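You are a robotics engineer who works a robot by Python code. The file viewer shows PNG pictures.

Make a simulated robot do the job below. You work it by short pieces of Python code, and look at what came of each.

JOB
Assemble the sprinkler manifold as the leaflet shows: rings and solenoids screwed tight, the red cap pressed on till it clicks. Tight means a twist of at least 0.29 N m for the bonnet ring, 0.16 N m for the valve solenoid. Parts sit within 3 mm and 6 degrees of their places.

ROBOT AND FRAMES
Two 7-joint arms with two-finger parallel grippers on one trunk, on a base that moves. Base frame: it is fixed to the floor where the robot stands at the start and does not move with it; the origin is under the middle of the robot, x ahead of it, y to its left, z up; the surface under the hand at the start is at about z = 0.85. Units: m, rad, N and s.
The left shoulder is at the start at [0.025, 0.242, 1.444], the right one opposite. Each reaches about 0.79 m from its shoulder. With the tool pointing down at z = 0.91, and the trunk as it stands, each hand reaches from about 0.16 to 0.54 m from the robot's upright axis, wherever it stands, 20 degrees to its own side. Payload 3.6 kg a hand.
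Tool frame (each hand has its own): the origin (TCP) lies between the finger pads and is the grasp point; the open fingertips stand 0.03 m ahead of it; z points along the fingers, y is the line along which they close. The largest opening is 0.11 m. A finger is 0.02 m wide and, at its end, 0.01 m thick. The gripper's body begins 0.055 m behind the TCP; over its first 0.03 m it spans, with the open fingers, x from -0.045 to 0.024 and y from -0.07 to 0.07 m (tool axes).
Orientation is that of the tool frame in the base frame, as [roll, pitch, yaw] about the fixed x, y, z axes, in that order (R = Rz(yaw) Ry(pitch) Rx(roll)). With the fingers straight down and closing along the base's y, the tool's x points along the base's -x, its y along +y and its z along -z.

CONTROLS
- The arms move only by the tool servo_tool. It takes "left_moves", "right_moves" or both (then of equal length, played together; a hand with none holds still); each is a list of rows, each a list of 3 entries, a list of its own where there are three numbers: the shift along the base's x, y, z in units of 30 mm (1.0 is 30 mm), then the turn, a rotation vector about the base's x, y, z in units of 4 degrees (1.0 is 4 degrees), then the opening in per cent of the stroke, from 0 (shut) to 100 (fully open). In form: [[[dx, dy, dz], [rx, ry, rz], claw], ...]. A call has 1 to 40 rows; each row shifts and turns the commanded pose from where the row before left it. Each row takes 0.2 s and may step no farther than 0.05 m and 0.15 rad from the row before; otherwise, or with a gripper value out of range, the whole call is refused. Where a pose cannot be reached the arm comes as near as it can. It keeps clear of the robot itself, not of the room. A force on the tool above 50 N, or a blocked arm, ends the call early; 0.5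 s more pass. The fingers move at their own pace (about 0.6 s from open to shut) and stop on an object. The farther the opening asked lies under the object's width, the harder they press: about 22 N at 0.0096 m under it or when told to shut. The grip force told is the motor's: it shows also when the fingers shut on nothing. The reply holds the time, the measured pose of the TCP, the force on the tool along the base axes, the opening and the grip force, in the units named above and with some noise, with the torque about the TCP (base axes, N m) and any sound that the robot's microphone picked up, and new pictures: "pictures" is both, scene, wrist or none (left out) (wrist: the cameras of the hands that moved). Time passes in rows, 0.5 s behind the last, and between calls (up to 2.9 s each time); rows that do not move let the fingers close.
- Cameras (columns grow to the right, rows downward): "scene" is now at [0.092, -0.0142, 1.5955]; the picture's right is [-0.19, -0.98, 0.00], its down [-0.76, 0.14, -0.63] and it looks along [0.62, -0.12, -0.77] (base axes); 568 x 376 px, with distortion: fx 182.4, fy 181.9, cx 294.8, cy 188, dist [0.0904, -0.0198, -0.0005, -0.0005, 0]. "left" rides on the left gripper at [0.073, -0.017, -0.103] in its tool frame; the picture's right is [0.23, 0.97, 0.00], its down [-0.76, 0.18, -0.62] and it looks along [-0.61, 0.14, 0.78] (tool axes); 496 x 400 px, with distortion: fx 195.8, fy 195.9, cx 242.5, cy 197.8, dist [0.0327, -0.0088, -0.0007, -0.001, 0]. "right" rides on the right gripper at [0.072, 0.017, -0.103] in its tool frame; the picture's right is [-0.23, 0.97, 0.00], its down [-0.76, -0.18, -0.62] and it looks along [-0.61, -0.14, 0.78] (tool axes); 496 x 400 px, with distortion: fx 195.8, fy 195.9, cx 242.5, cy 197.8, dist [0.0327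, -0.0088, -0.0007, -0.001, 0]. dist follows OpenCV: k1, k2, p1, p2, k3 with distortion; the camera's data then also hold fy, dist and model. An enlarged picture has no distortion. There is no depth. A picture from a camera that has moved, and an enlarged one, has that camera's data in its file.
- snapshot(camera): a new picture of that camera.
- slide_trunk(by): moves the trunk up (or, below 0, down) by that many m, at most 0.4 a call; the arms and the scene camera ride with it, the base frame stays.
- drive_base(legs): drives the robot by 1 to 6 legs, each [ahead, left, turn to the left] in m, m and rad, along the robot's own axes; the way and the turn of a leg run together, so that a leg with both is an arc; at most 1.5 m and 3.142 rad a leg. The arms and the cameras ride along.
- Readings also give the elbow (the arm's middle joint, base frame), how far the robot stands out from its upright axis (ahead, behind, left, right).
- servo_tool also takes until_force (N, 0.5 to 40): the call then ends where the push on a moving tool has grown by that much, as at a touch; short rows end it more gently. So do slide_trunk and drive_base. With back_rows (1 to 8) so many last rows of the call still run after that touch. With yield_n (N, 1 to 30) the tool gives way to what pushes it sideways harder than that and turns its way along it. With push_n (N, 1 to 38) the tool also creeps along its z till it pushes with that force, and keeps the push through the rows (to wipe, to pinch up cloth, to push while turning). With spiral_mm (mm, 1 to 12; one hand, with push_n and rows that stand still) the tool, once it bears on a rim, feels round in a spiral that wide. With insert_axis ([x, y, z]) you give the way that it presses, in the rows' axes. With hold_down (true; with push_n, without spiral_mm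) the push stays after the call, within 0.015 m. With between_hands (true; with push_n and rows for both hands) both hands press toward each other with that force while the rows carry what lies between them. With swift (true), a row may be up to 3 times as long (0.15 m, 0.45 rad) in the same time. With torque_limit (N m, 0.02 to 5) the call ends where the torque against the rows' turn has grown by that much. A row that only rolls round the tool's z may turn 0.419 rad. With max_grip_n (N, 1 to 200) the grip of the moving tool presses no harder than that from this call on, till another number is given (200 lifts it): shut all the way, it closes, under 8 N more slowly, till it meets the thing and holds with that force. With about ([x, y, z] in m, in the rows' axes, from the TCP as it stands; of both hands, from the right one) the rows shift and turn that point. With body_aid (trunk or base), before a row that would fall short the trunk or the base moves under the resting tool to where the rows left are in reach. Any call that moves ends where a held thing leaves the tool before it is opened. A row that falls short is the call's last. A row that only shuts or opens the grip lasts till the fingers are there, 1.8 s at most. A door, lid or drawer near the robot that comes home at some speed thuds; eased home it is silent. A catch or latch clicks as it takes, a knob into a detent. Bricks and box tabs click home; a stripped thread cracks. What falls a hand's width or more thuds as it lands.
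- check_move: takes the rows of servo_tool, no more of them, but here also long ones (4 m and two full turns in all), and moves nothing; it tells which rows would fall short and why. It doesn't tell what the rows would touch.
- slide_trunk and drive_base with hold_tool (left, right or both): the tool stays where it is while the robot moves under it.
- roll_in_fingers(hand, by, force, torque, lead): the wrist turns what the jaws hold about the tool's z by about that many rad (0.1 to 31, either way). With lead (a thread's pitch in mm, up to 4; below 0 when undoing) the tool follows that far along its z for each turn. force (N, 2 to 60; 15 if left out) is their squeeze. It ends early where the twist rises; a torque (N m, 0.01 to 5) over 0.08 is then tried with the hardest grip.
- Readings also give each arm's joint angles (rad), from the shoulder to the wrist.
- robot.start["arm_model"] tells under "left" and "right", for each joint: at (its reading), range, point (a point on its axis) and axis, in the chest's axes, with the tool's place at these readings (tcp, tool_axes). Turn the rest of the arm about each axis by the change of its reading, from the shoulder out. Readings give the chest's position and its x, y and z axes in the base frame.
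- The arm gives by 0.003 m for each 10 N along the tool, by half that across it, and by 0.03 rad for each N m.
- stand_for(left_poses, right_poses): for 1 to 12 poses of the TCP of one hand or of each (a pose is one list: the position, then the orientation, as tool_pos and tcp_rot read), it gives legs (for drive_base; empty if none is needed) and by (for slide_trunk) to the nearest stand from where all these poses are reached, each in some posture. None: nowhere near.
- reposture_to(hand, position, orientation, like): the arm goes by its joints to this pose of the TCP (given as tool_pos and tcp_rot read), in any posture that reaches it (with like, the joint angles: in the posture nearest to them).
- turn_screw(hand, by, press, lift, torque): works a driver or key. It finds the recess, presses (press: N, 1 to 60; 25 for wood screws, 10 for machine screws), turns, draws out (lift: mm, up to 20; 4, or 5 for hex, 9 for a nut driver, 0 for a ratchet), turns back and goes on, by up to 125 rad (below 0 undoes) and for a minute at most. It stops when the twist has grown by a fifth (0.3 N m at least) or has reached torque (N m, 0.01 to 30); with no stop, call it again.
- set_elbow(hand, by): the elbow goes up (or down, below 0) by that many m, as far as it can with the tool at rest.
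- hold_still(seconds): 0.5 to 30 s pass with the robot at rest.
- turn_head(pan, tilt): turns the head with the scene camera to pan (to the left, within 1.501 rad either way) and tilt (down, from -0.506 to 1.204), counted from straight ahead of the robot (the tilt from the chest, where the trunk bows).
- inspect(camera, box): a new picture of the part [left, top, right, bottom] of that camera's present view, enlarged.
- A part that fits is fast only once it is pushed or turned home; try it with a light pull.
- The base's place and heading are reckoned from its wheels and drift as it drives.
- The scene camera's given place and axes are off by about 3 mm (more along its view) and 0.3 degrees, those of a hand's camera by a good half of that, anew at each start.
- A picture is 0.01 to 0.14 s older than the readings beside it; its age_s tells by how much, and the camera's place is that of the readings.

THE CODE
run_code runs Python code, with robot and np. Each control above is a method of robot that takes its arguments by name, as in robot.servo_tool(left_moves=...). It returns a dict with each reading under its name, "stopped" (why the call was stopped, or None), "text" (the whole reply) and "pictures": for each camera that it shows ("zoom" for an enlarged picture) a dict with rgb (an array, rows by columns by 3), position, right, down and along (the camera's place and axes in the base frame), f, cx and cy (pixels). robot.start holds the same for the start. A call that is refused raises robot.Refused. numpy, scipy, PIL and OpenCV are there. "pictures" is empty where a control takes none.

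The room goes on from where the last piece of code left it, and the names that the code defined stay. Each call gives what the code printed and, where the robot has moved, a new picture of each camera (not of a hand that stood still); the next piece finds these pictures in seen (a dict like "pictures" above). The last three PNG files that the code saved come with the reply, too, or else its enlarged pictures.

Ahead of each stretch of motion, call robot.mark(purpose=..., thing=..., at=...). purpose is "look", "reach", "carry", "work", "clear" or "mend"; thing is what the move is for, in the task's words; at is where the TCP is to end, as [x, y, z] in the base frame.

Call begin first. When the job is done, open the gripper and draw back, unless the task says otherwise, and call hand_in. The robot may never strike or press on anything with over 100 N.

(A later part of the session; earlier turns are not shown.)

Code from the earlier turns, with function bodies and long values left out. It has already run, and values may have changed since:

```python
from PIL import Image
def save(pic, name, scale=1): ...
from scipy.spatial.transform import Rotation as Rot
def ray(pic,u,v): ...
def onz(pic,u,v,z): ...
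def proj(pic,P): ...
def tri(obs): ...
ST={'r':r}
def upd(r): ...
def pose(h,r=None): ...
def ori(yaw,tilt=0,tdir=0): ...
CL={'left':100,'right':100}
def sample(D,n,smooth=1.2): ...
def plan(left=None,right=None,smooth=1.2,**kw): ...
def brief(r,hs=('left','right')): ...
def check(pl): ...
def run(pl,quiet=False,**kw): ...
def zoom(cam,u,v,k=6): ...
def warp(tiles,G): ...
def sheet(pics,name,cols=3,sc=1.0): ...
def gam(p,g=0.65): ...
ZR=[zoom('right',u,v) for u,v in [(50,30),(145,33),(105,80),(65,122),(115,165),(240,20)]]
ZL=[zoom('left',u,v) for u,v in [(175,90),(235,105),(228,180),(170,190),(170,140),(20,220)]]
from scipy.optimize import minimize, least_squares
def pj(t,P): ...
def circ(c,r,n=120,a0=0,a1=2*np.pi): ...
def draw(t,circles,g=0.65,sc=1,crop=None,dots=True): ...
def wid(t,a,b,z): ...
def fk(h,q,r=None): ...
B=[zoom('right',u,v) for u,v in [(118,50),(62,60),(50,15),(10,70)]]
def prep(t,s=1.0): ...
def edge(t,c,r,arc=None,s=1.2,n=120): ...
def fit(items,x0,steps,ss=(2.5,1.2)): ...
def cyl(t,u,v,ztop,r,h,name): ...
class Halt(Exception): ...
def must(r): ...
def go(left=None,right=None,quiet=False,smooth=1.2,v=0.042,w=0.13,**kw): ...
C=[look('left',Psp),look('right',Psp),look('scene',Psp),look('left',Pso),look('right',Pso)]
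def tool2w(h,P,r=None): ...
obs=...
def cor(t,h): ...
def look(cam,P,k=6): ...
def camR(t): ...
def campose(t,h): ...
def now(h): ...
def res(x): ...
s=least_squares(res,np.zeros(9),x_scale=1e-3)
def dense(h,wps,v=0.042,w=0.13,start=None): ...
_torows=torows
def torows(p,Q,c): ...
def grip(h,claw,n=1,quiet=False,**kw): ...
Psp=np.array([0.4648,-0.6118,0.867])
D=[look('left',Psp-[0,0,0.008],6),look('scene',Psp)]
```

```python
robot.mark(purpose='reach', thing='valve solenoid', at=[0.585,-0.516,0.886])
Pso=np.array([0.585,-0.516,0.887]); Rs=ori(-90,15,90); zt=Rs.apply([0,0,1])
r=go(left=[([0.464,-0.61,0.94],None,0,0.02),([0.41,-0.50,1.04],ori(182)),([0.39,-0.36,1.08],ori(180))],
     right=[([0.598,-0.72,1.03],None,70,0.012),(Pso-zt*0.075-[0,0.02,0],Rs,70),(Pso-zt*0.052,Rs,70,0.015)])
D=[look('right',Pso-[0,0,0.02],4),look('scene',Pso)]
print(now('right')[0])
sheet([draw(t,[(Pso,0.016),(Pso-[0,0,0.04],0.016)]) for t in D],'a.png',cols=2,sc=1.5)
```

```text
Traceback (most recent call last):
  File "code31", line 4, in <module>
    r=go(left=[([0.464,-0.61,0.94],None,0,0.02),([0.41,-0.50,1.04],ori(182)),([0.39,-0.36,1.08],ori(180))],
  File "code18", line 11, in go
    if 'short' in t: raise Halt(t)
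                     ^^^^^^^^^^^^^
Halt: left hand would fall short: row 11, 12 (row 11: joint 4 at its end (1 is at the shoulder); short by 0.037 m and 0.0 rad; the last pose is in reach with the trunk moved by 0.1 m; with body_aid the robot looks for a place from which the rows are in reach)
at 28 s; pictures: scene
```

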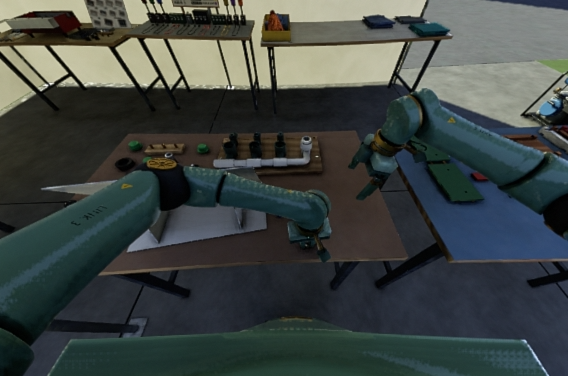

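```python
r=go(left=[([0.464,-0.61,0.94],None,0,0.02),([0.435,-0.50,0.98],ori(182)),([0.435,-0.33,0.98],ori(180))],
     right=[([0.598,-0.73,1.03],None,70,0.007),(Pso-zt*0.075-[0,0.02,0],Rs,70),(Pso-zt*0.052,Rs,70,0.015)])
D=[look('right',Pso-[0,0,0.02],4),look('scene',Pso)]
print(now('right')[0])
sheet([draw(t,[(Pso,0.016),(Pso-[0,0,0.04],0.016)]) for t in D],'a.png',cols=2,sc=1.5)
```

```text
left [ 0.4337 -0.333   0.9816] yaw -179.9 z [ 0.002 -0.002 -1.   ] F [0.7, 0.9, -0.6] M [0.02, 0.01, -0.05] w 0.0164 gf 12.7 
   q [1.504, 1.08, -1.88, 2.34, 1.674, -1.562, 1.782] elb [0.3377, -0.0716, 1.2541]
right [ 0.5853 -0.5296  0.9378] yaw -89.8 z [ 0.001  0.261 -0.965] F [-0.1, 0.5, -0.3] M [-0.02, -0.01, 0.0] w 0.0767 gf 0.1 
   q [1.089, 0.126, -1.312, 1.333, -2.517, 1.625, 2.194] elb [0.4371, -0.8269, 1.1254]
t 31.4 base [0.1203, -0.5738, -0.001] chest [0.1494, -0.5744, 1.2888] out [0.52, 0.286, 0.57, 0.322] ["left joints allow a turn about the tool's z of: [4.712, -1.222]", "right joints allow a turn about the tool's z of: [1.047, -5.411]", 'stops so far: 1']
[ 0.5853 -0.531   0.9369]
at 31 s; pictures: scene, right, left, a.png
```

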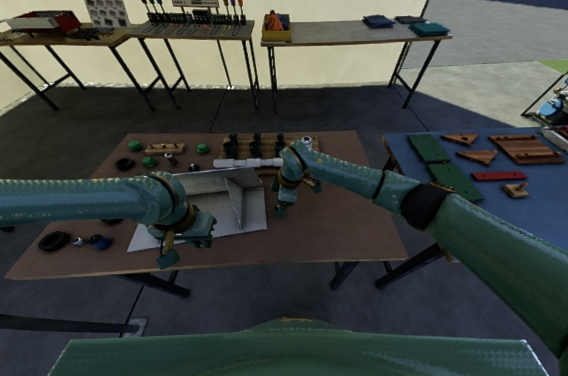

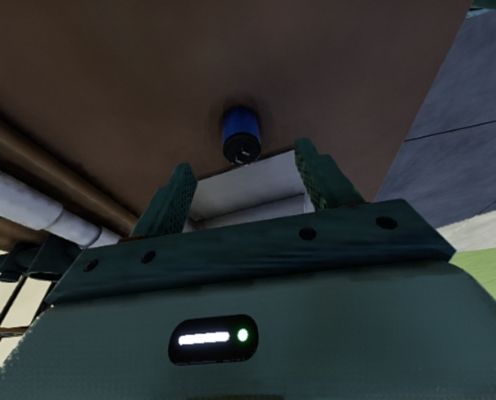

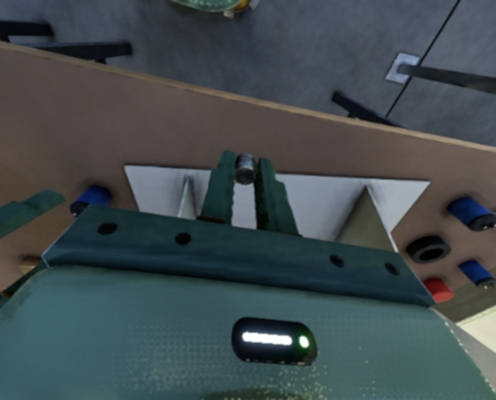

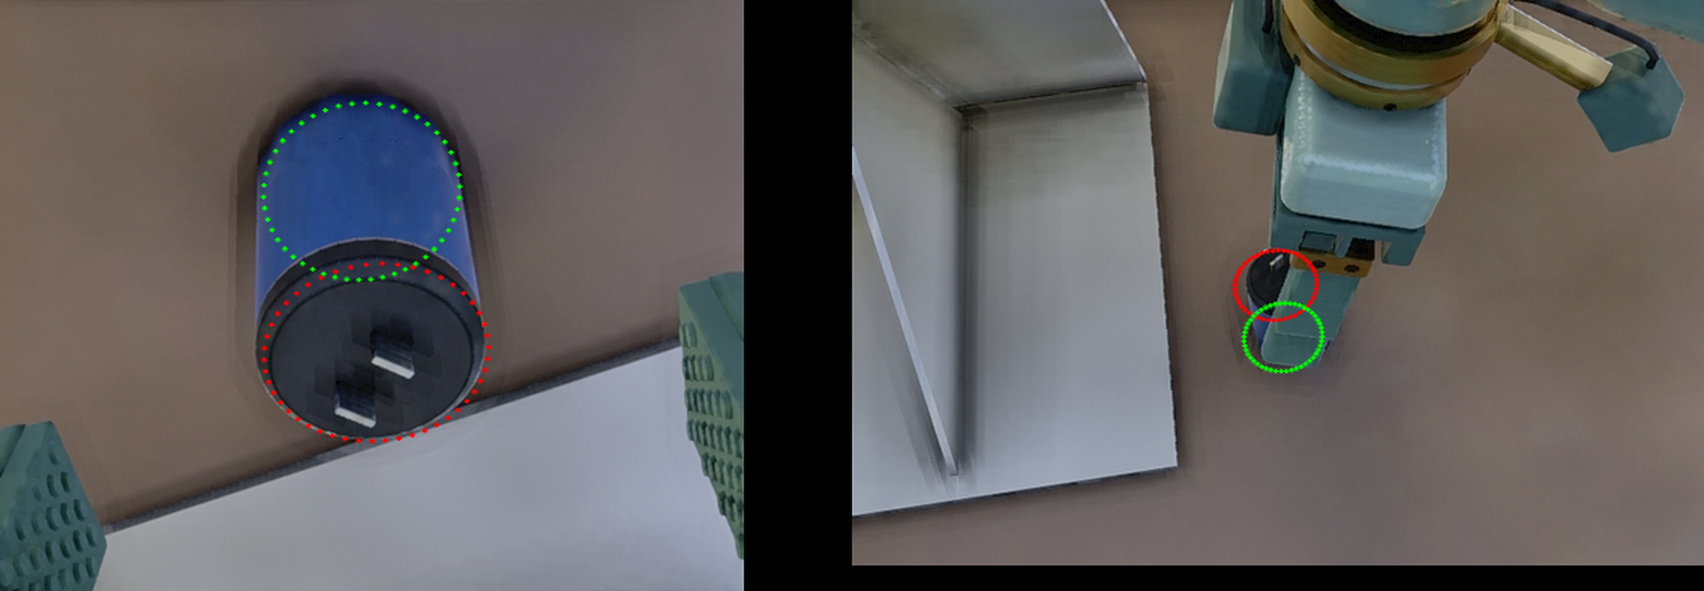

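```python
r=go(right=[([0.586,-0.521,0.886],Rs,70,0.014)])
r=grip('right',0,max_grip_n=20)
print(now('right')[0])
ST['solgrip']=now('right')
D=[look('right',Pso-[0,0,0.02],4)]
sheet([draw(t,[(Pso,0.016),(Pso-[0,0,0.04],0.016)]) for t in D],'a.png',cols=1,sc=1.5)
```

```text
right [ 0.5872 -0.5206  0.8867] yaw -89.8 z [ 0.001  0.261 -0.965] F [-0.4, 0.8, 0.3] M [0.01, 0.0, -0.03] w 0.0767 gf 0.1 
   q [1.012, 0.063, -1.321, 1.183, -2.531, 1.51, 2.162] elb [0.4261, -0.8103, 1.1087]
t 32.7 base [0.1203, -0.5738, -0.001] chest [0.1494, -0.5743, 1.2888] out [0.52, 0.286, 0.57, 0.304] ["right joints allow a turn about the tool's z of: [1.047, -5.411]", 'stops so far: 1']
right [ 0.5875 -0.5202  0.8864] yaw -89.9 z [-0.001  0.252 -0.968] F [0.5, 0.4, -0.1] M [0.01, -0.02, 0.02] w 0.0312 gf 22.2 
   q [1.016, 0.058, -1.326, 1.175, -2.532, 1.517, 2.162] elb [0.4258, -0.8064, 1.1106]
t 33.6 base [0.1203, -0.5738, -0.001] chest [0.1494, -0.5742, 1.2888] out [0.52, 0.286, 0.57, 0.303] ["right joints allow a turn about the tool's z of: [1.047, -5.411]", 'stops so far: 1']
[ 0.5858 -0.5198  0.8872]
at 34 s; pictures: scene, right, a.png
```

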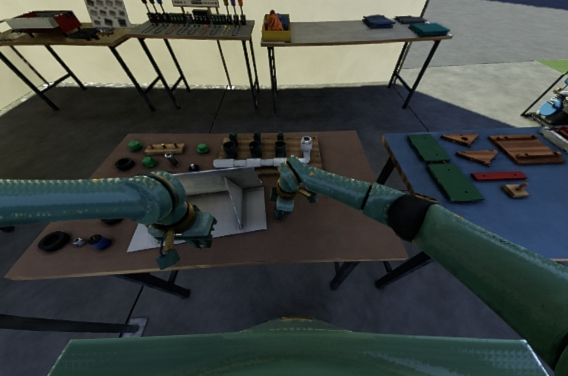

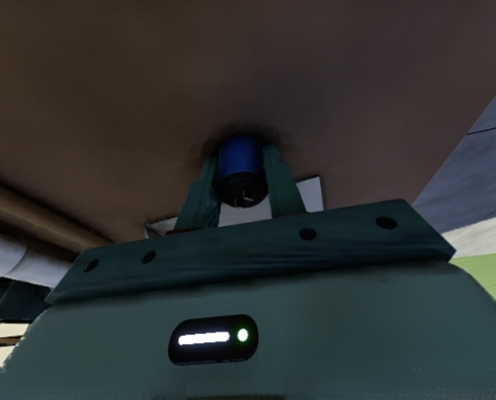

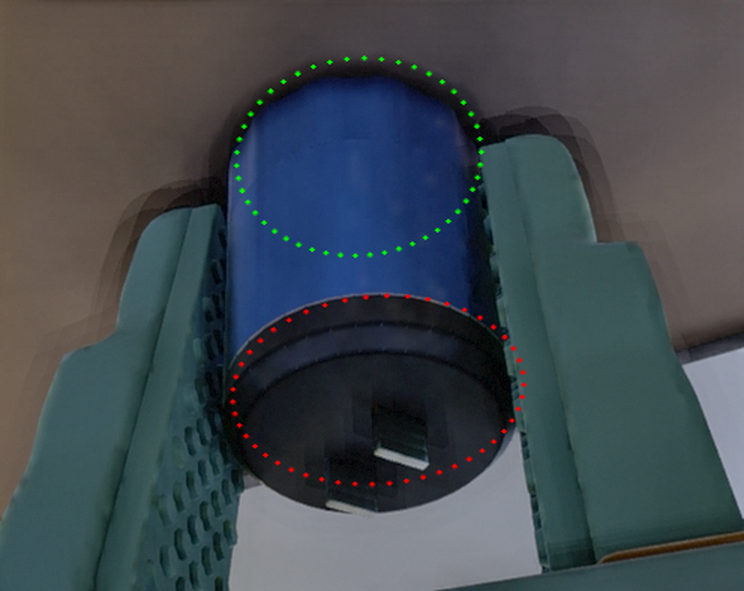

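```python
robot.mark(purpose='carry', thing='valve solenoid and spring', at=[0.48,-0.80,1.03])
Rg=ST['solgrip'][1]
Rz=lambda d: Rot.from_euler('z',d,degrees=True)
r=go(right=[([0.586,-0.535,0.925],None,0,0.02),([0.55,-0.66,1.0],Rz(30)*Rg),([0.49,-0.80,1.03],Rz(75)*Rg)])
def base(): return np.array(ST['r']['robot x, y, heading'],float)
def legs_to(pts,start=None):
    b=np.array(base() if start is None else start,float); out=[]
    for x,y,d in pts:
        th=(np.radians(d)-b[2]+np.pi)%(2*np.pi)-np.pi
        c,s=np.cos(b[2]),np.sin(b[2]); dx,dy=x-b[0],y-b[1]; l=np.array([c*dx+s*dy,-s*dx+c*dy])
        if abs(th)>1e-4:
            V=np.array([[np.sin(th),-(1-np.cos(th))],[1-np.cos(th),np.sin(th)]])/th; l=np.linalg.solve(V,l)
        out.append([float(l[0]),float(l[1]),float(th)]); b=np.array([x,y,b[2]+th])
    return out
lg=legs_to([(-0.25,-0.2,0),(-0.335,0.373,0),(-0.145,0.833,-45)]); print(lg)
r=must(robot.drive_base(legs=lg)); brief(r)
save(r['pictures']['scene'],'a.png',2)
```

```text
right [ 0.4903 -0.7996  1.03  ] yaw -15.0 z [-0.244  0.066 -0.967] F [0.5, -0.5, -0.4] M [-0.02, -0.02, 0.01] w 0.0312 gf 22.5 
   q [1.421, 0.932, -1.541, 1.995, -2.107, 1.883, 0.712] elb [0.3705, -1.0502, 1.242]
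t 36.9 base [0.1203, -0.5738, -0.001] chest [0.1495, -0.5743, 1.2888] out [0.486, 0.286, 0.57, 0.539] ["right joints allow a turn about the tool's z of: [2.793, -3.84]", 'stops so far: 1']
[[-0.37048686914166906, 0.3736148188499966, 0.0009999999999998899], [-0.08500000000000009, 0.573, 0.0], [-0.0005102822773942801, 0.5107201720482767, -0.7853981633974483]]
left [0.2578 0.7947 0.9816] yaw 135.2 z [-0.    -0.002 -1.   ] F [0.1, 0.3, 0.0] M [-0.01, -0.02, 0.01] w 0.0162 gf 12.9 
   q [1.503, 1.08, -1.88, 2.34, 1.672, -1.562, 1.782] elb [0.3766, 1.0509, 1.2527]
right [-0.033   0.4261  1.0277] yaw -60.0 z [-0.127  0.22  -0.967] F [-0.7, 0.2, -0.5] M [-0.03, -0.03, 0.02] w 0.0312 gf 21.6 
   q [1.419, 0.93, -1.541, 1.993, -2.107, 1.885, 0.714] elb [-0.294, 0.3347, 1.243]
t 47.8 base [-0.1395, 0.842, -0.784] chest [-0.1155, 0.8243, 1.2888] out [0.486, 0.324, 0.57, 0.539] ['stops so far: 1']
at 48 s; pictures: scene, right, left, a.png
```

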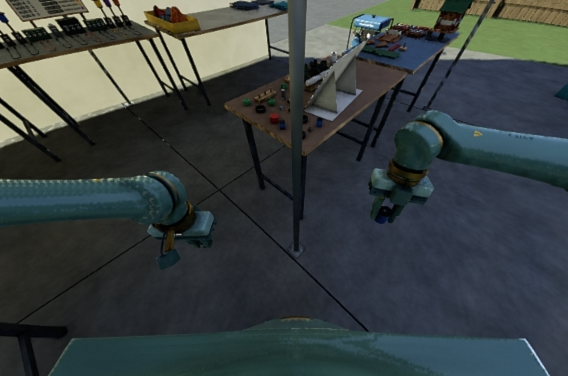

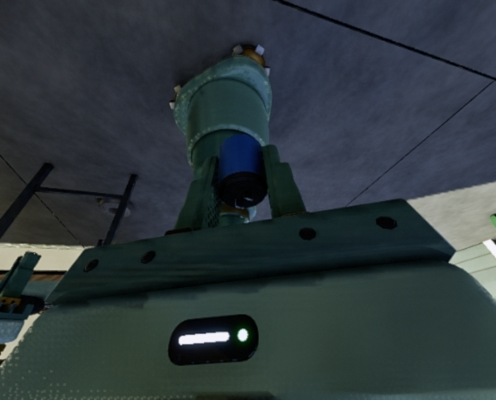

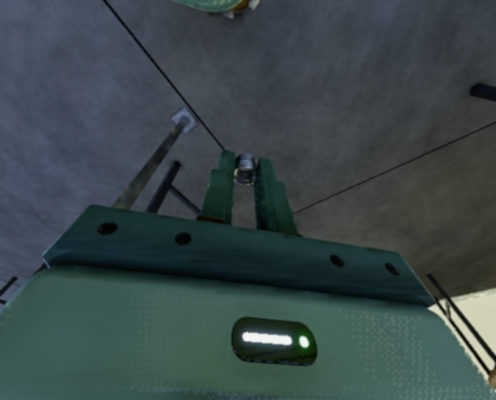

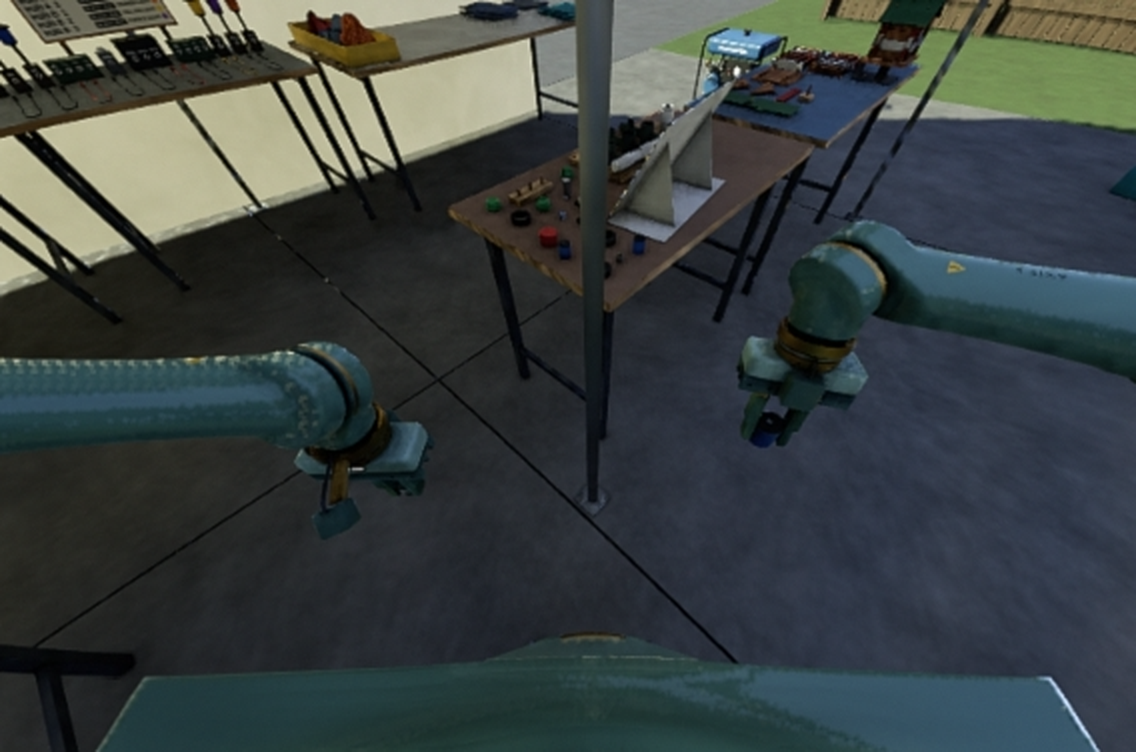

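```python
S4=r['pictures']['scene']
print('pole',onz(S4,593/2,499/2,0),'green leg',onz(S4,130/2,661/2,0),'table legs',onz(S4,524/2,376/2,0),onz(S4,602/2,436/2,0))
print('table corners',onz(S4,449/2,207/2,.846),onz(S4,607/2,305/2,.846))
zz=zoom('right',228,130,2); save({'rgb':gam(zz)},'a.png',2)
t=seen['right']; b=base(); print(t['position'],b)
cs=[([b[0],b[1],z],rr) for z,rr in ((0.2,0.25),(0.5,0.17),(0.7,0.13),(0.85,0.13))]
Image.fromarray(draw(zz,cs,sc=2)).save('a.png')
```

```text
pole [0.3051 0.3838 0.    ] green leg [0.9523 1.6563 0.    ] table legs [0.9833 0.1859 0.    ] [0.4717 0.157  0.    ]
table corners [1.0644 0.2593 0.846 ] [0.4045 0.2419 0.846 ]
[-0.001   0.3323  1.1108] [-0.1395  0.842  -0.784 ]
at 48 s; pictures: a.png
```

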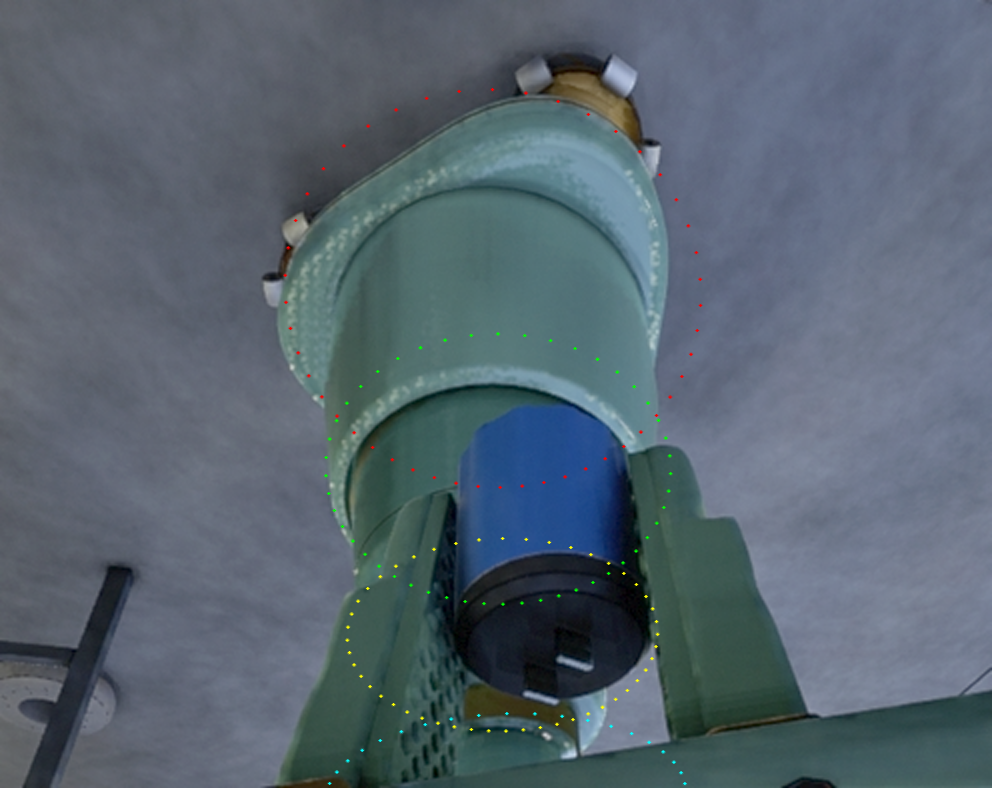

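```python
robot.mark(purpose='carry', thing='valve solenoid and spring', at=[1.17,-0.10,1.03])
lg=legs_to([(0.305,1.03,-90),(1.0,1.03,-90),(1.60,0.35,-165),(1.56,-0.33,-180)]); print(lg)
r=must(robot.drive_base(legs=lg)); brief(r)
S5=r['pictures']['scene']; save(S5,'a.png',2.5)
```

```text
[[-0.0033345291937422576, 0.495288140358226, -0.7867963267948967], [-1.1176452415252623e-16, 0.6950000000000001, 0.0], [0.18731304641732402, 0.9568343664197728, -1.3089969389957468], [0.12878306738339715, 0.6708756962826844, -0.2617993877991496]]
left [ 1.3411 -0.5695  0.9819] yaw 2.5 z [-0.002  0.002 -1.   ] F [-0.1, 0.2, 0.7] M [0.01, -0.02, -0.01] w 0.0162 gf 13.2 
   q [1.503, 1.08, -1.88, 2.34, 1.672, -1.562, 1.782] elb [1.4516, -0.8269, 1.2536]
right [ 1.266  -0.103   1.0286] yaw 167.3 z [ 0.247 -0.058 -0.967] F [-0.6, -0.5, -0.7] M [-0.01, 0.0, -0.01] w 0.0312 gf 22.0 
   q [1.419, 0.93, -1.541, 1.993, -2.107, 1.885, 0.714] elb [1.3743, 0.1489, 1.2406]
t 64.2 base [1.6409, -0.3168, -3.099] chest [1.6161, -0.3141, 1.289] out [0.486, 0.314, 0.569, 0.54] ['stops so far: 1', 'cut short: leg 3']
at 64 s; pictures: scene, right, left, a.png
```

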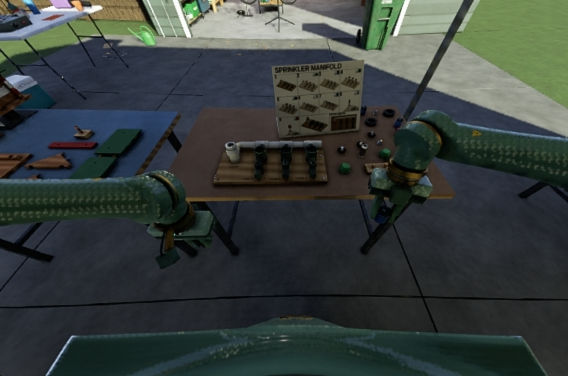

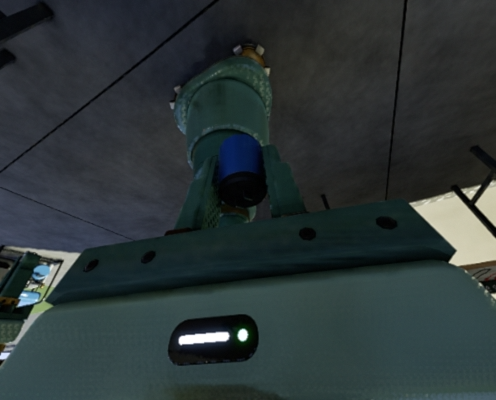

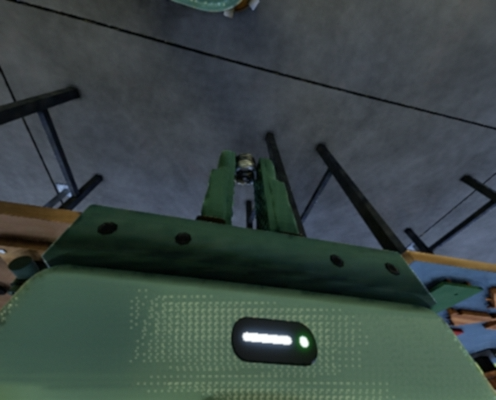

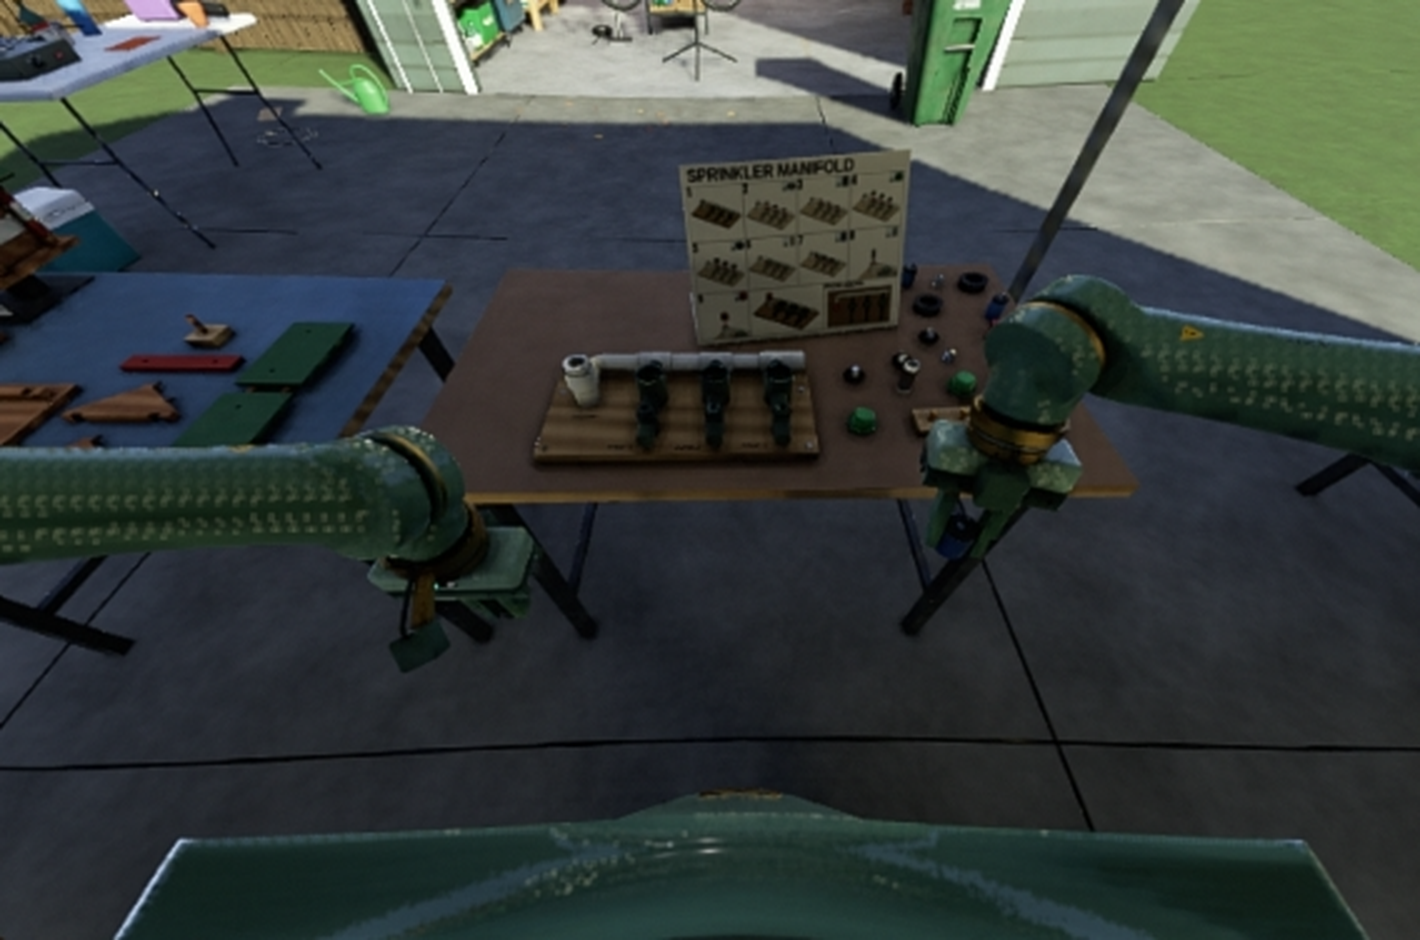

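```python
print(r['text'][-400:])
E=[zoom('scene',300,85),zoom('scene',340,85),zoom('scene',300,120),zoom('scene',340,118)]
sheet([gam(e,0.8) for e in E],'a.png',cols=2,sc=1.5)
F=[zoom('scene',250,162),zoom('scene',300,162),zoom('scene',370,150)]
sheet([gam(e,0.55) for e in F],'b.png',cols=2,sc=1.5)
for n,(u,v) in dict(edgeR=(1136,484),edgeL=(470,492),backR=(990,265),backL=(510,270)).items(): print(n,onz(S5,u/2.5,v/2.5,.846))
print('legs',onz(S5,910/2.5,630/2.5,0),onz(S5,588/2.5,634/2.5,0))
```

```text
993, -2.107, 1.885, 0.714]
right_elbow: [1.3743, 0.1489, 1.2406]
trunk travel left (down, up): [-0.402, 0.361]
robot x, y, heading: [1.6409, -0.3168, -3.099]
stands out: [0.486, 0.314, 0.569, 0.54]
chest position: [1.6161, -0.3141, 1.289]
chest axes: [[-0.9966, -0.0393, -0.0719], [0.0393, -0.9992, 0.0009], [-0.0719, -0.0019, 0.9974]]
head pan, tilt: [-0.002, 0.902]
stops so far: 1
cut short: leg 3
edgeR [1.0609 0.2761 0.846 ]
edgeL [ 1.1154 -0.7487  0.846 ]
backR [0.4002 0.2512 0.846 ]
backL [ 0.4625 -0.9056  0.846 ]
legs [1.0001 0.1958 0.    ] [ 1.0509 -0.7967  0.    ]
at 64 s; pictures: a.png, b.png
```

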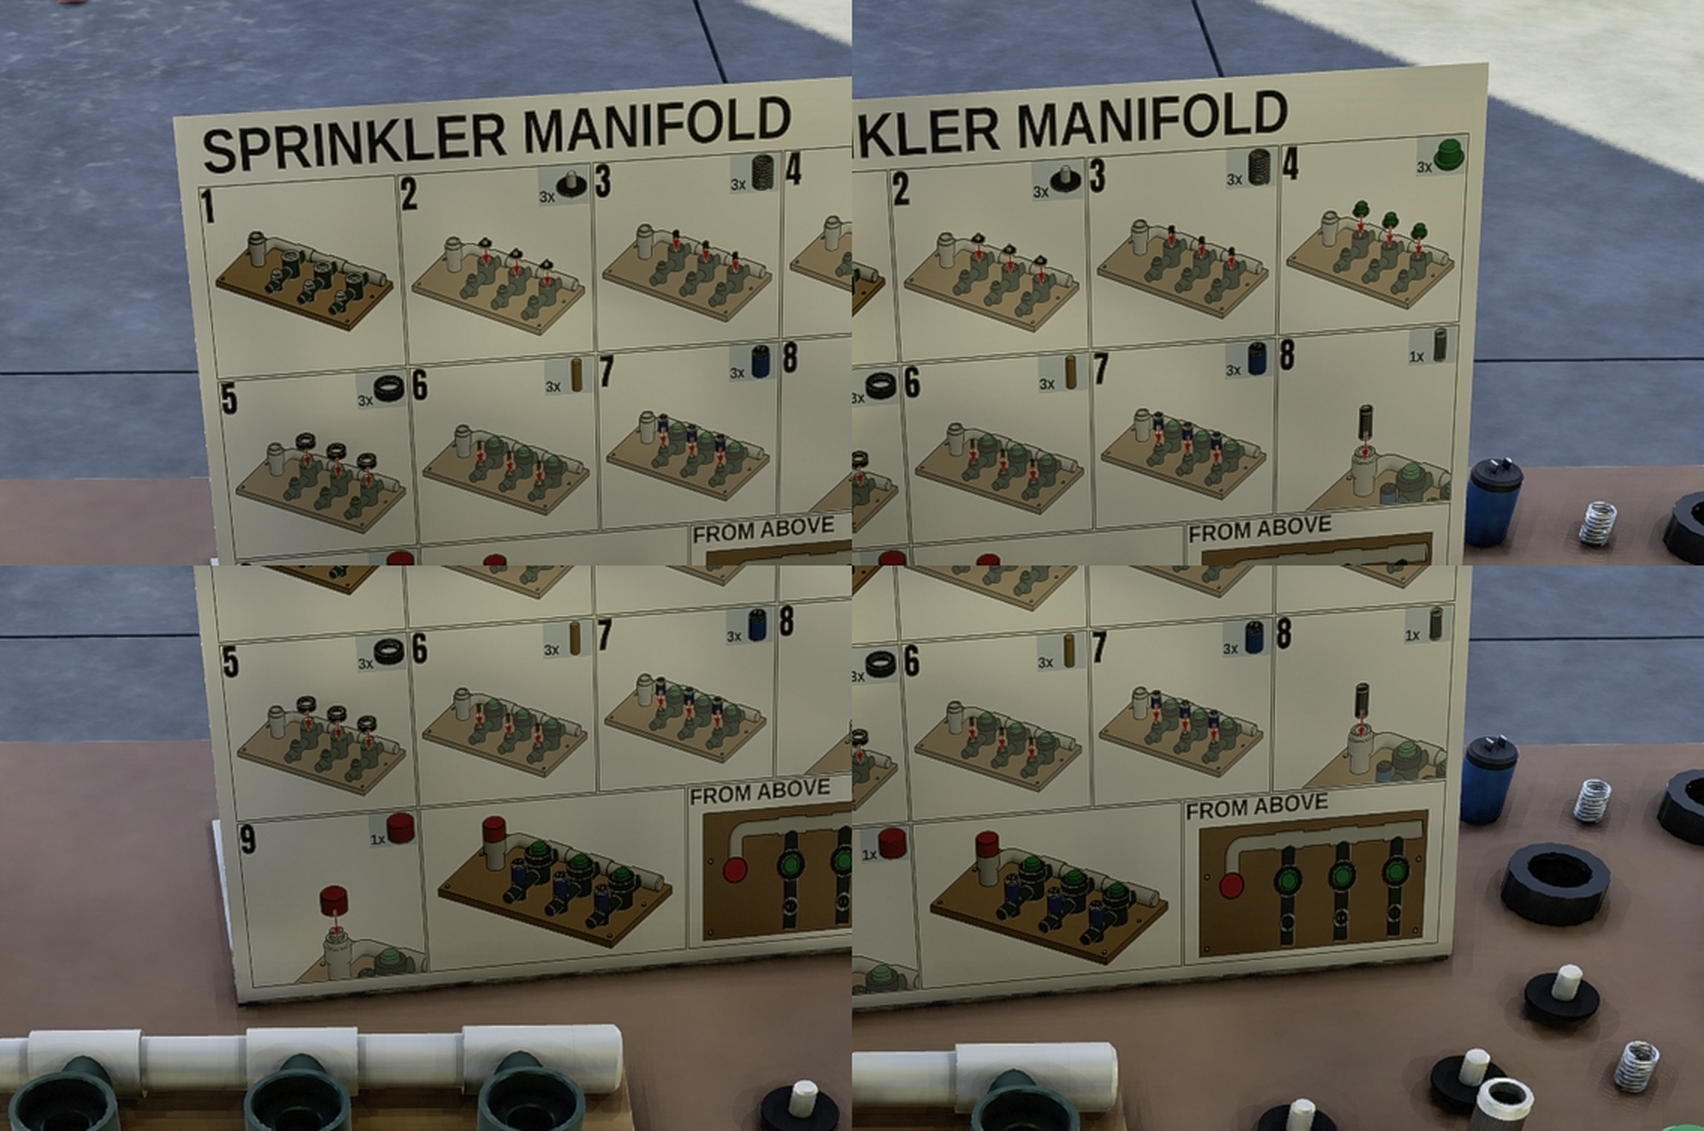

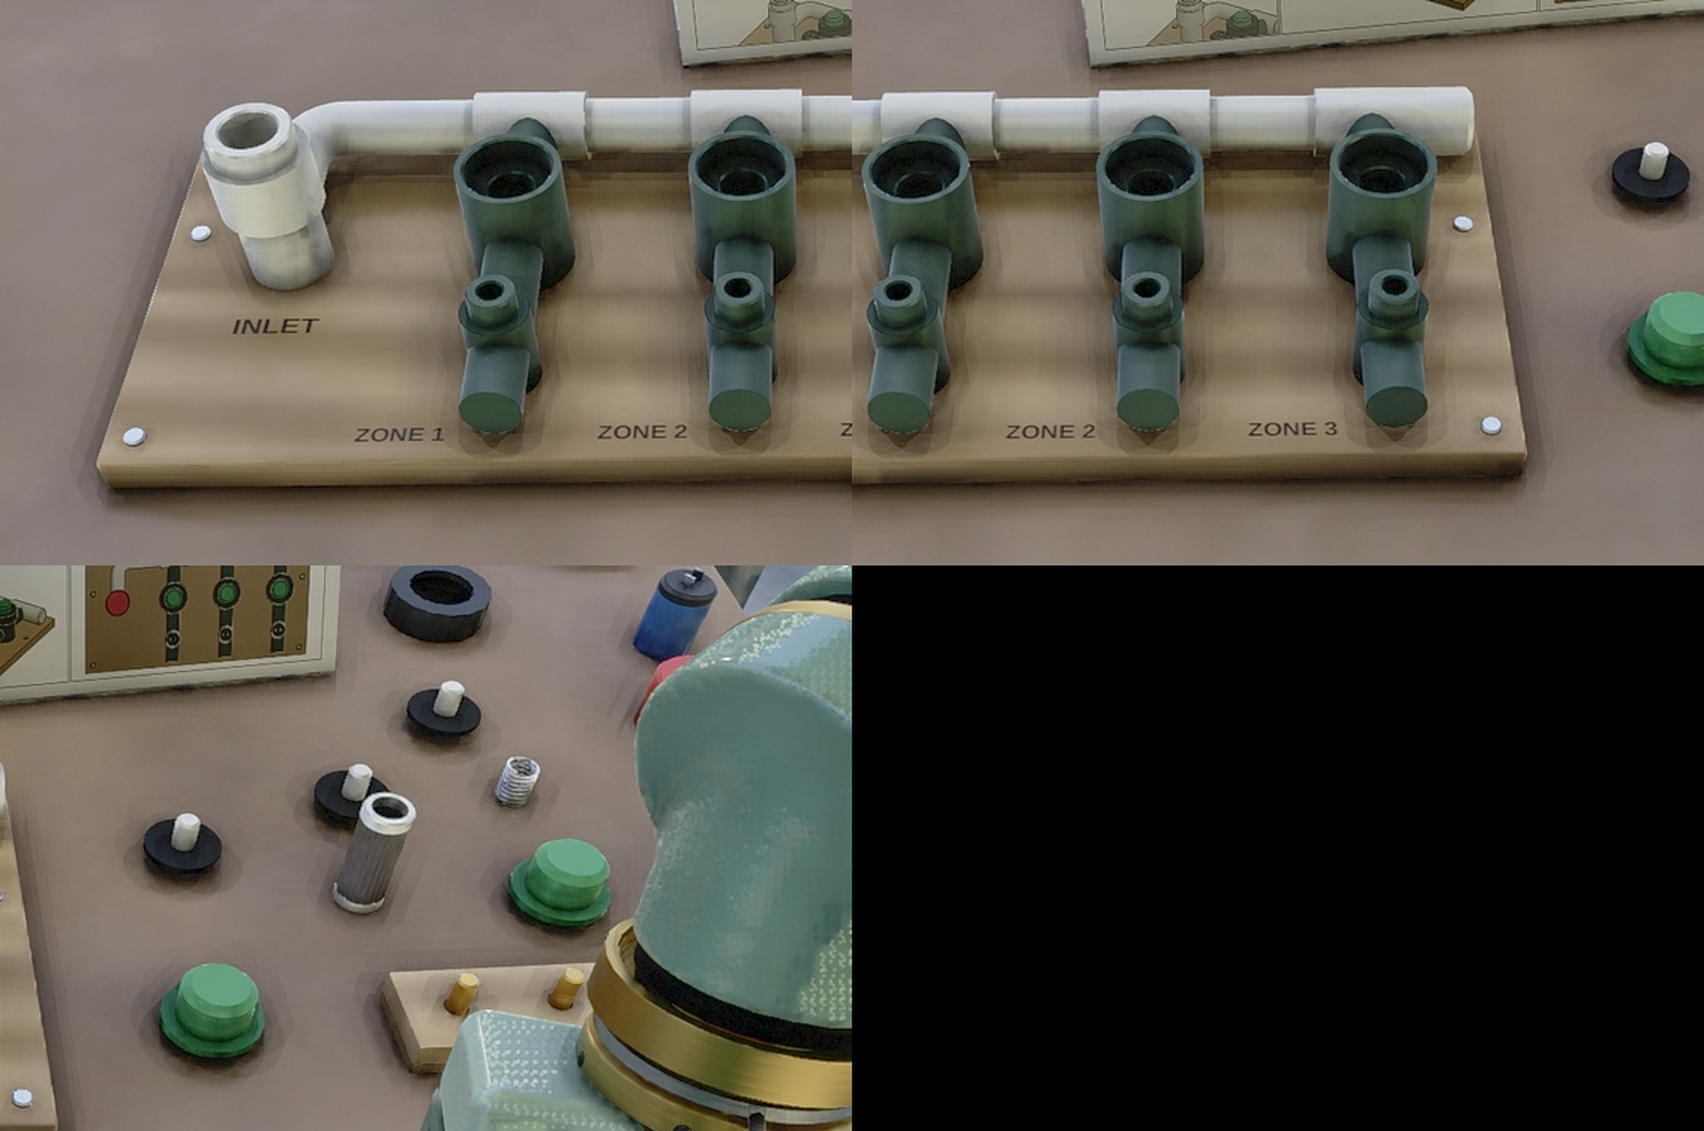

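```python
for t in B: cor(t,'right')
# board thickness from the near right corner, scene zoom F[1]
pb=onz(F[1],(1524-852)/1.5,474/1.5,0.846); o,d=ray(F[1],(1527-852)/1.5,453/1.5); k=(pb[0]-o[0])/d[0]; print('board',pb,o+k*d)
zb=0.8635
def vfit(t,u,v,z0,ro,ri,rb,name,zb=zb):
    c=onz(t,u,v,z0)
    x,s=fit(lambda x:[(t,x[:3],x[3],None),(t,x[:3],x[4],None),(t,[x[0],x[1],zb],x[3] if rb is None else rb,(-60,-20)),(t,[x[0],x[1],zb],x[3] if rb is None else rb,(20,60))],[*c,ro,ri],[.001,.001,.001,.0005,.0005])
    print(name,x,s); return x
x=vfit(B[1],(1096-744)/1.5,300/1.5,0.925,0.024,0.0205,None,'valve1 B')
o=[draw(B[1],[(x[:3],x[3]),(x[:3],x[4]),([x[0],x[1],zb],x[3]),([x[0],x[1],x[2]-0.016],x[4]),([x[0],x[1],x[2]-0.016],0.011)],0.5,1.5)]
x2=vfit(F[1],(1150-852)/1.5,165/1.5,0.925,0.024,0.0205,None,'valve2 scene')
x=x2;o.append(draw(F[1],[(x[:3],x[3]),(x[:3],x[4]),([x[0],x[1],zb],x[3]),([x[0],x[1],x[2]-0.016],x[4]),([x[0],x[1],x[2]-0.016],0.011)],0.5,1.5))
sheet(o,'a.png',cols=2)
```

```text
board [ 1.0262 -0.2015  0.846 ] [ 1.0262 -0.2022  0.861 ]
valve1 B [ 0.888  -0.513   0.9269  0.0249  0.0207] 0.8077796216723535
valve2 scene [ 0.9115 -0.3809  0.9278  0.021   0.021 ] 1.2425147463417359
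at 64 s; pictures: a.png
```

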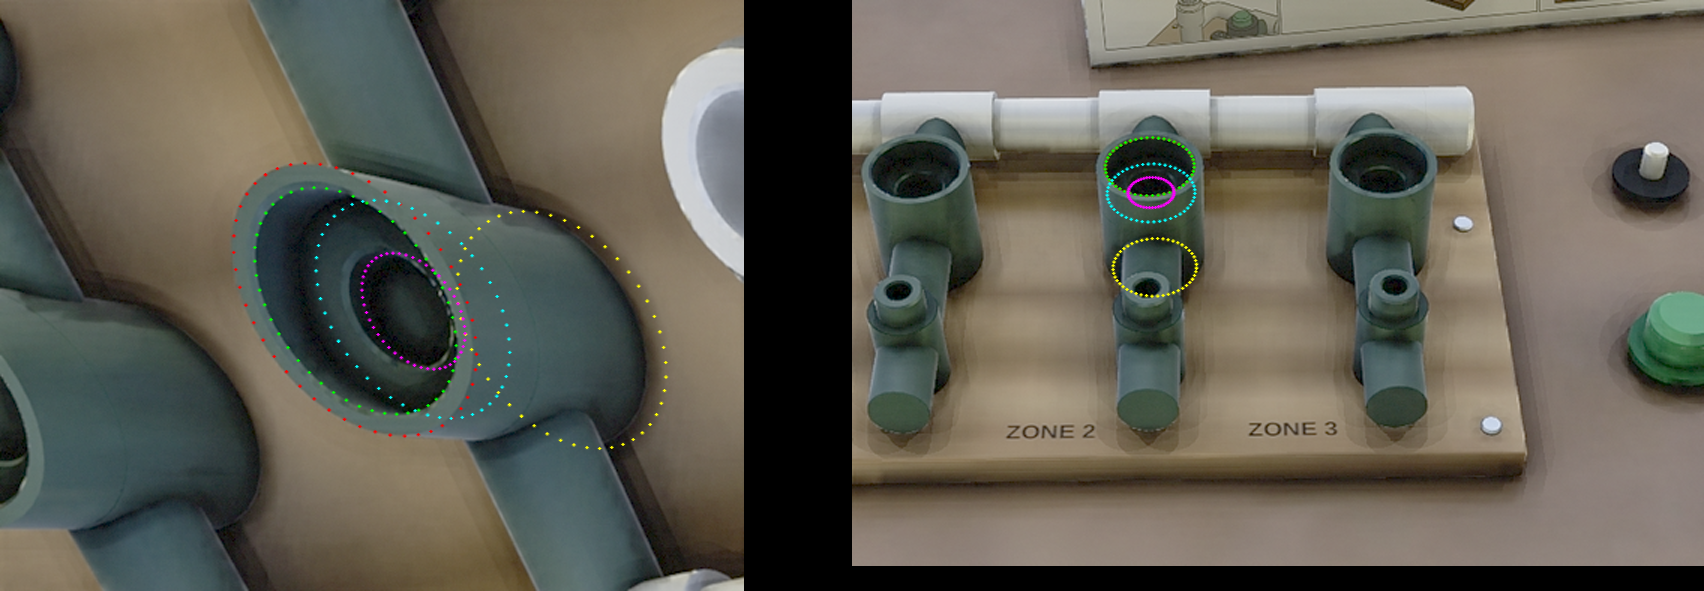

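```python
def b2w(p,b=None):
    b=base() if b is None else b; c,s=np.cos(b[2]),np.sin(b[2])
    return np.array([b[0]+c*p[0]-s*p[1],b[1]+s*p[0]+c*p[1],p[2]])
def w2b(p,b=None):
    b=base() if b is None else b; c,s=np.cos(b[2]),np.sin(b[2]); d=np.array(p[:2])-b[:2]
    return np.array([c*d[0]+s*d[1],-s*d[0]+c*d[1],p[2]])
robot.mark(purpose='carry', thing='valve solenoid and spring', at=[0.90,-0.11,1.03])
r=go(left=[(b2w([0.42,0.40,1.03]),ori(3))],right=[(b2w([0.46,-0.23,1.03]),None)])
r=must(robot.slide_trunk(by=-0.13,hold_tool='both')); brief(r); print(r['chest axes'],w2b(r['chest position']))
t=robot.snapshot(camera='right')['pictures']['right']; b=base()
zz=zoom('right',228,170,2)
cs=[([b[0],b[1],z],rr) for z,rr in ((0.5,0.17),(0.7,0.15),(0.85,0.15),(0.85,0.25))]
Image.fromarray(draw(zz,cs,sc=2)).save('a.png')
```

```text
left [ 1.2384 -0.7368  1.0313] yaw 3.0 z [ 0.    -0.002 -1.   ] F [-0.8, 0.2, 0.1] M [0.03, 0.02, -0.01] w 0.0162 gf 13.0 
   q [1.604, 1.272, -1.733, 1.826, 2.005, -1.653, 1.07] elb [1.4982, -0.8527, 1.2787]
right [ 1.1704 -0.1071  1.0288] yaw 167.3 z [ 0.247 -0.058 -0.967] F [0.2, -0.9, -1.0] M [-0.01, 0.02, 0.0] w 0.0312 gf 21.7 
   q [1.491, 0.733, -1.58, 1.552, -2.077, 1.922, 0.454] elb [1.3327, 0.1005, 1.2462]
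t 66.0 base [1.6409, -0.3165, -3.099] chest [1.6155, -0.3156, 1.2893] out [0.582, 0.314, 0.598, 0.495] ["left joints allow a turn about the tool's z of: [4.014, -1.92]", "right joints allow a turn about the tool's z of: [2.967, -3.491]", 'stops so far: 1']
left [ 1.2383 -0.7373  1.0312] yaw 3.0 z [ 0.    -0.002 -1.   ] F [0.8, -0.4, -0.1] M [-0.01, 0.0, 0.02] w 0.0162 gf 13.0 
   q [1.957, 1.379, -1.597, 1.97, 2.417, -2.138, 1.351] elb [1.4961, -0.8626, 1.177]
right [ 1.1703 -0.1073  1.0291] yaw 167.3 z [ 0.247 -0.058 -0.967] F [-0.2, -0.5, -1.1] M [0.01, 0.0, 0.02] w 0.0312 gf 22.0 
   q [1.831, 0.82, -1.513, 1.744, -2.032, 2.211, 0.443] elb [1.31, 0.1253, 1.1806]
t 68.6 base [1.6409, -0.3165, -3.099] chest [1.58, -0.3169, 1.1609] out [0.582, 0.314, 0.607, 0.517] ['stops so far: 1']
[[-0.9843, -0.0389, -0.1723], [0.0395, -0.9992, -0.0001], [-0.1721, -0.0069, 0.9851]] [ 0.0609 -0.0022  1.1609]
at 69 s; pictures: scene, right, left, a.png
```

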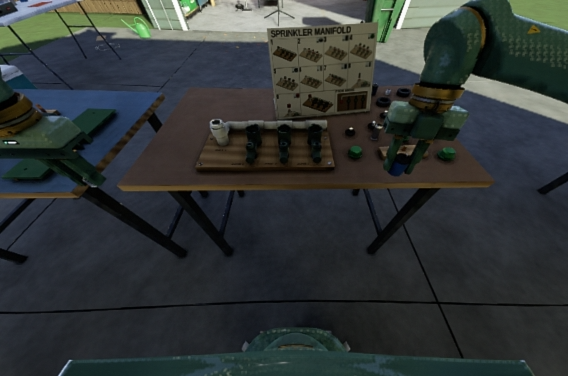

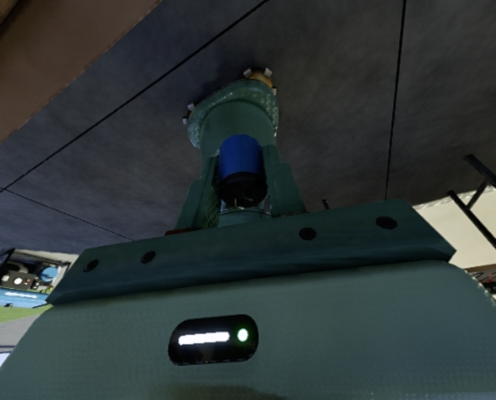

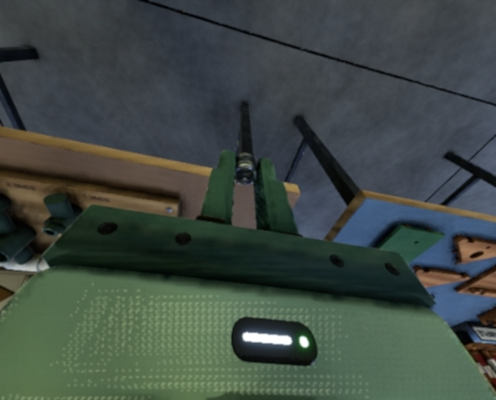

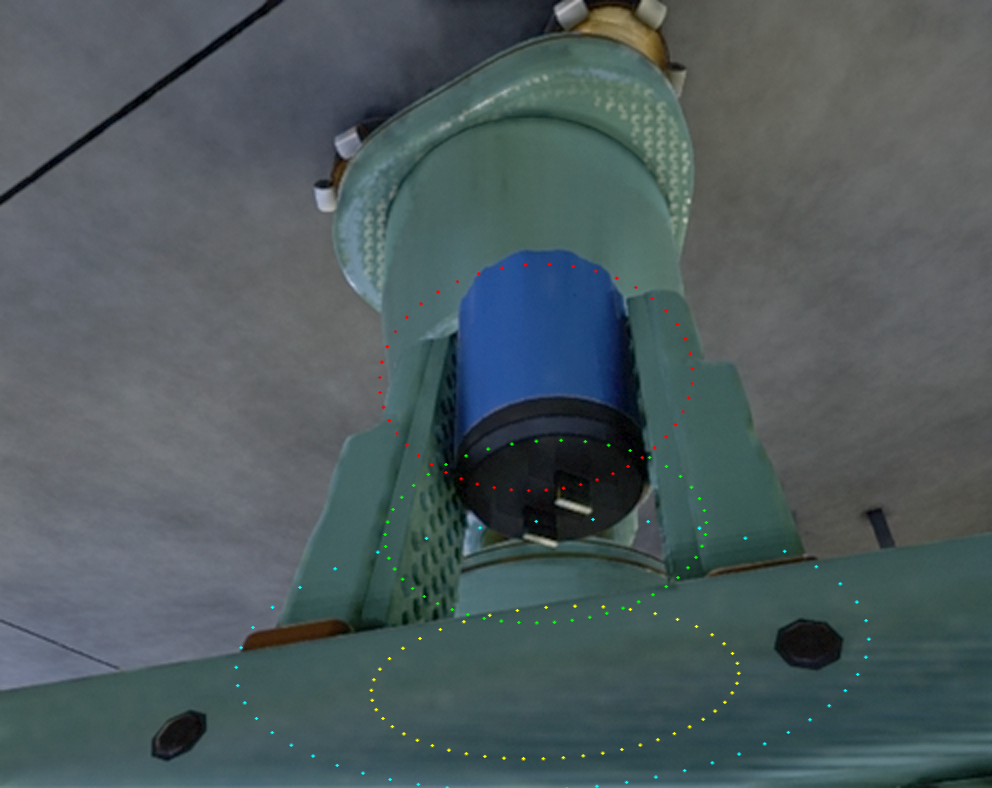

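```python
r=must(robot.drive_base(legs=legs_to([(1.345,-0.33,183)]))); brief(r)
S6=r['pictures']['scene']; save(S6,'a.png',2.5)
```

```text
left [ 0.9411 -0.7512  1.0322] yaw 3.3 z [-0.001 -0.002 -1.   ] F [0.0, -0.6, 0.7] M [-0.04, 0.02, 0.03] w 0.0162 gf 13.9 
   q [1.955, 1.377, -1.597, 1.969, 2.416, -2.136, 1.351] elb [1.1988, -0.8737, 1.1756]
right [ 0.8689 -0.1214  1.0294] yaw 167.7 z [ 0.247 -0.055 -0.967] F [1.0, 0.3, -1.3] M [0.02, -0.01, -0.01] w 0.0312 gf 21.9 
   q [1.829, 0.82, -1.513, 1.742, -2.032, 2.211, 0.443] elb [1.0094, 0.1066, 1.1791]
t 72.7 base [1.3358, -0.3268, -3.093] chest [1.2803, -0.3291, 1.1612] out [0.581, 0.292, 0.607, 0.517] ['stops so far: 1']
at 73 s; pictures: scene, right, left, a.png
```

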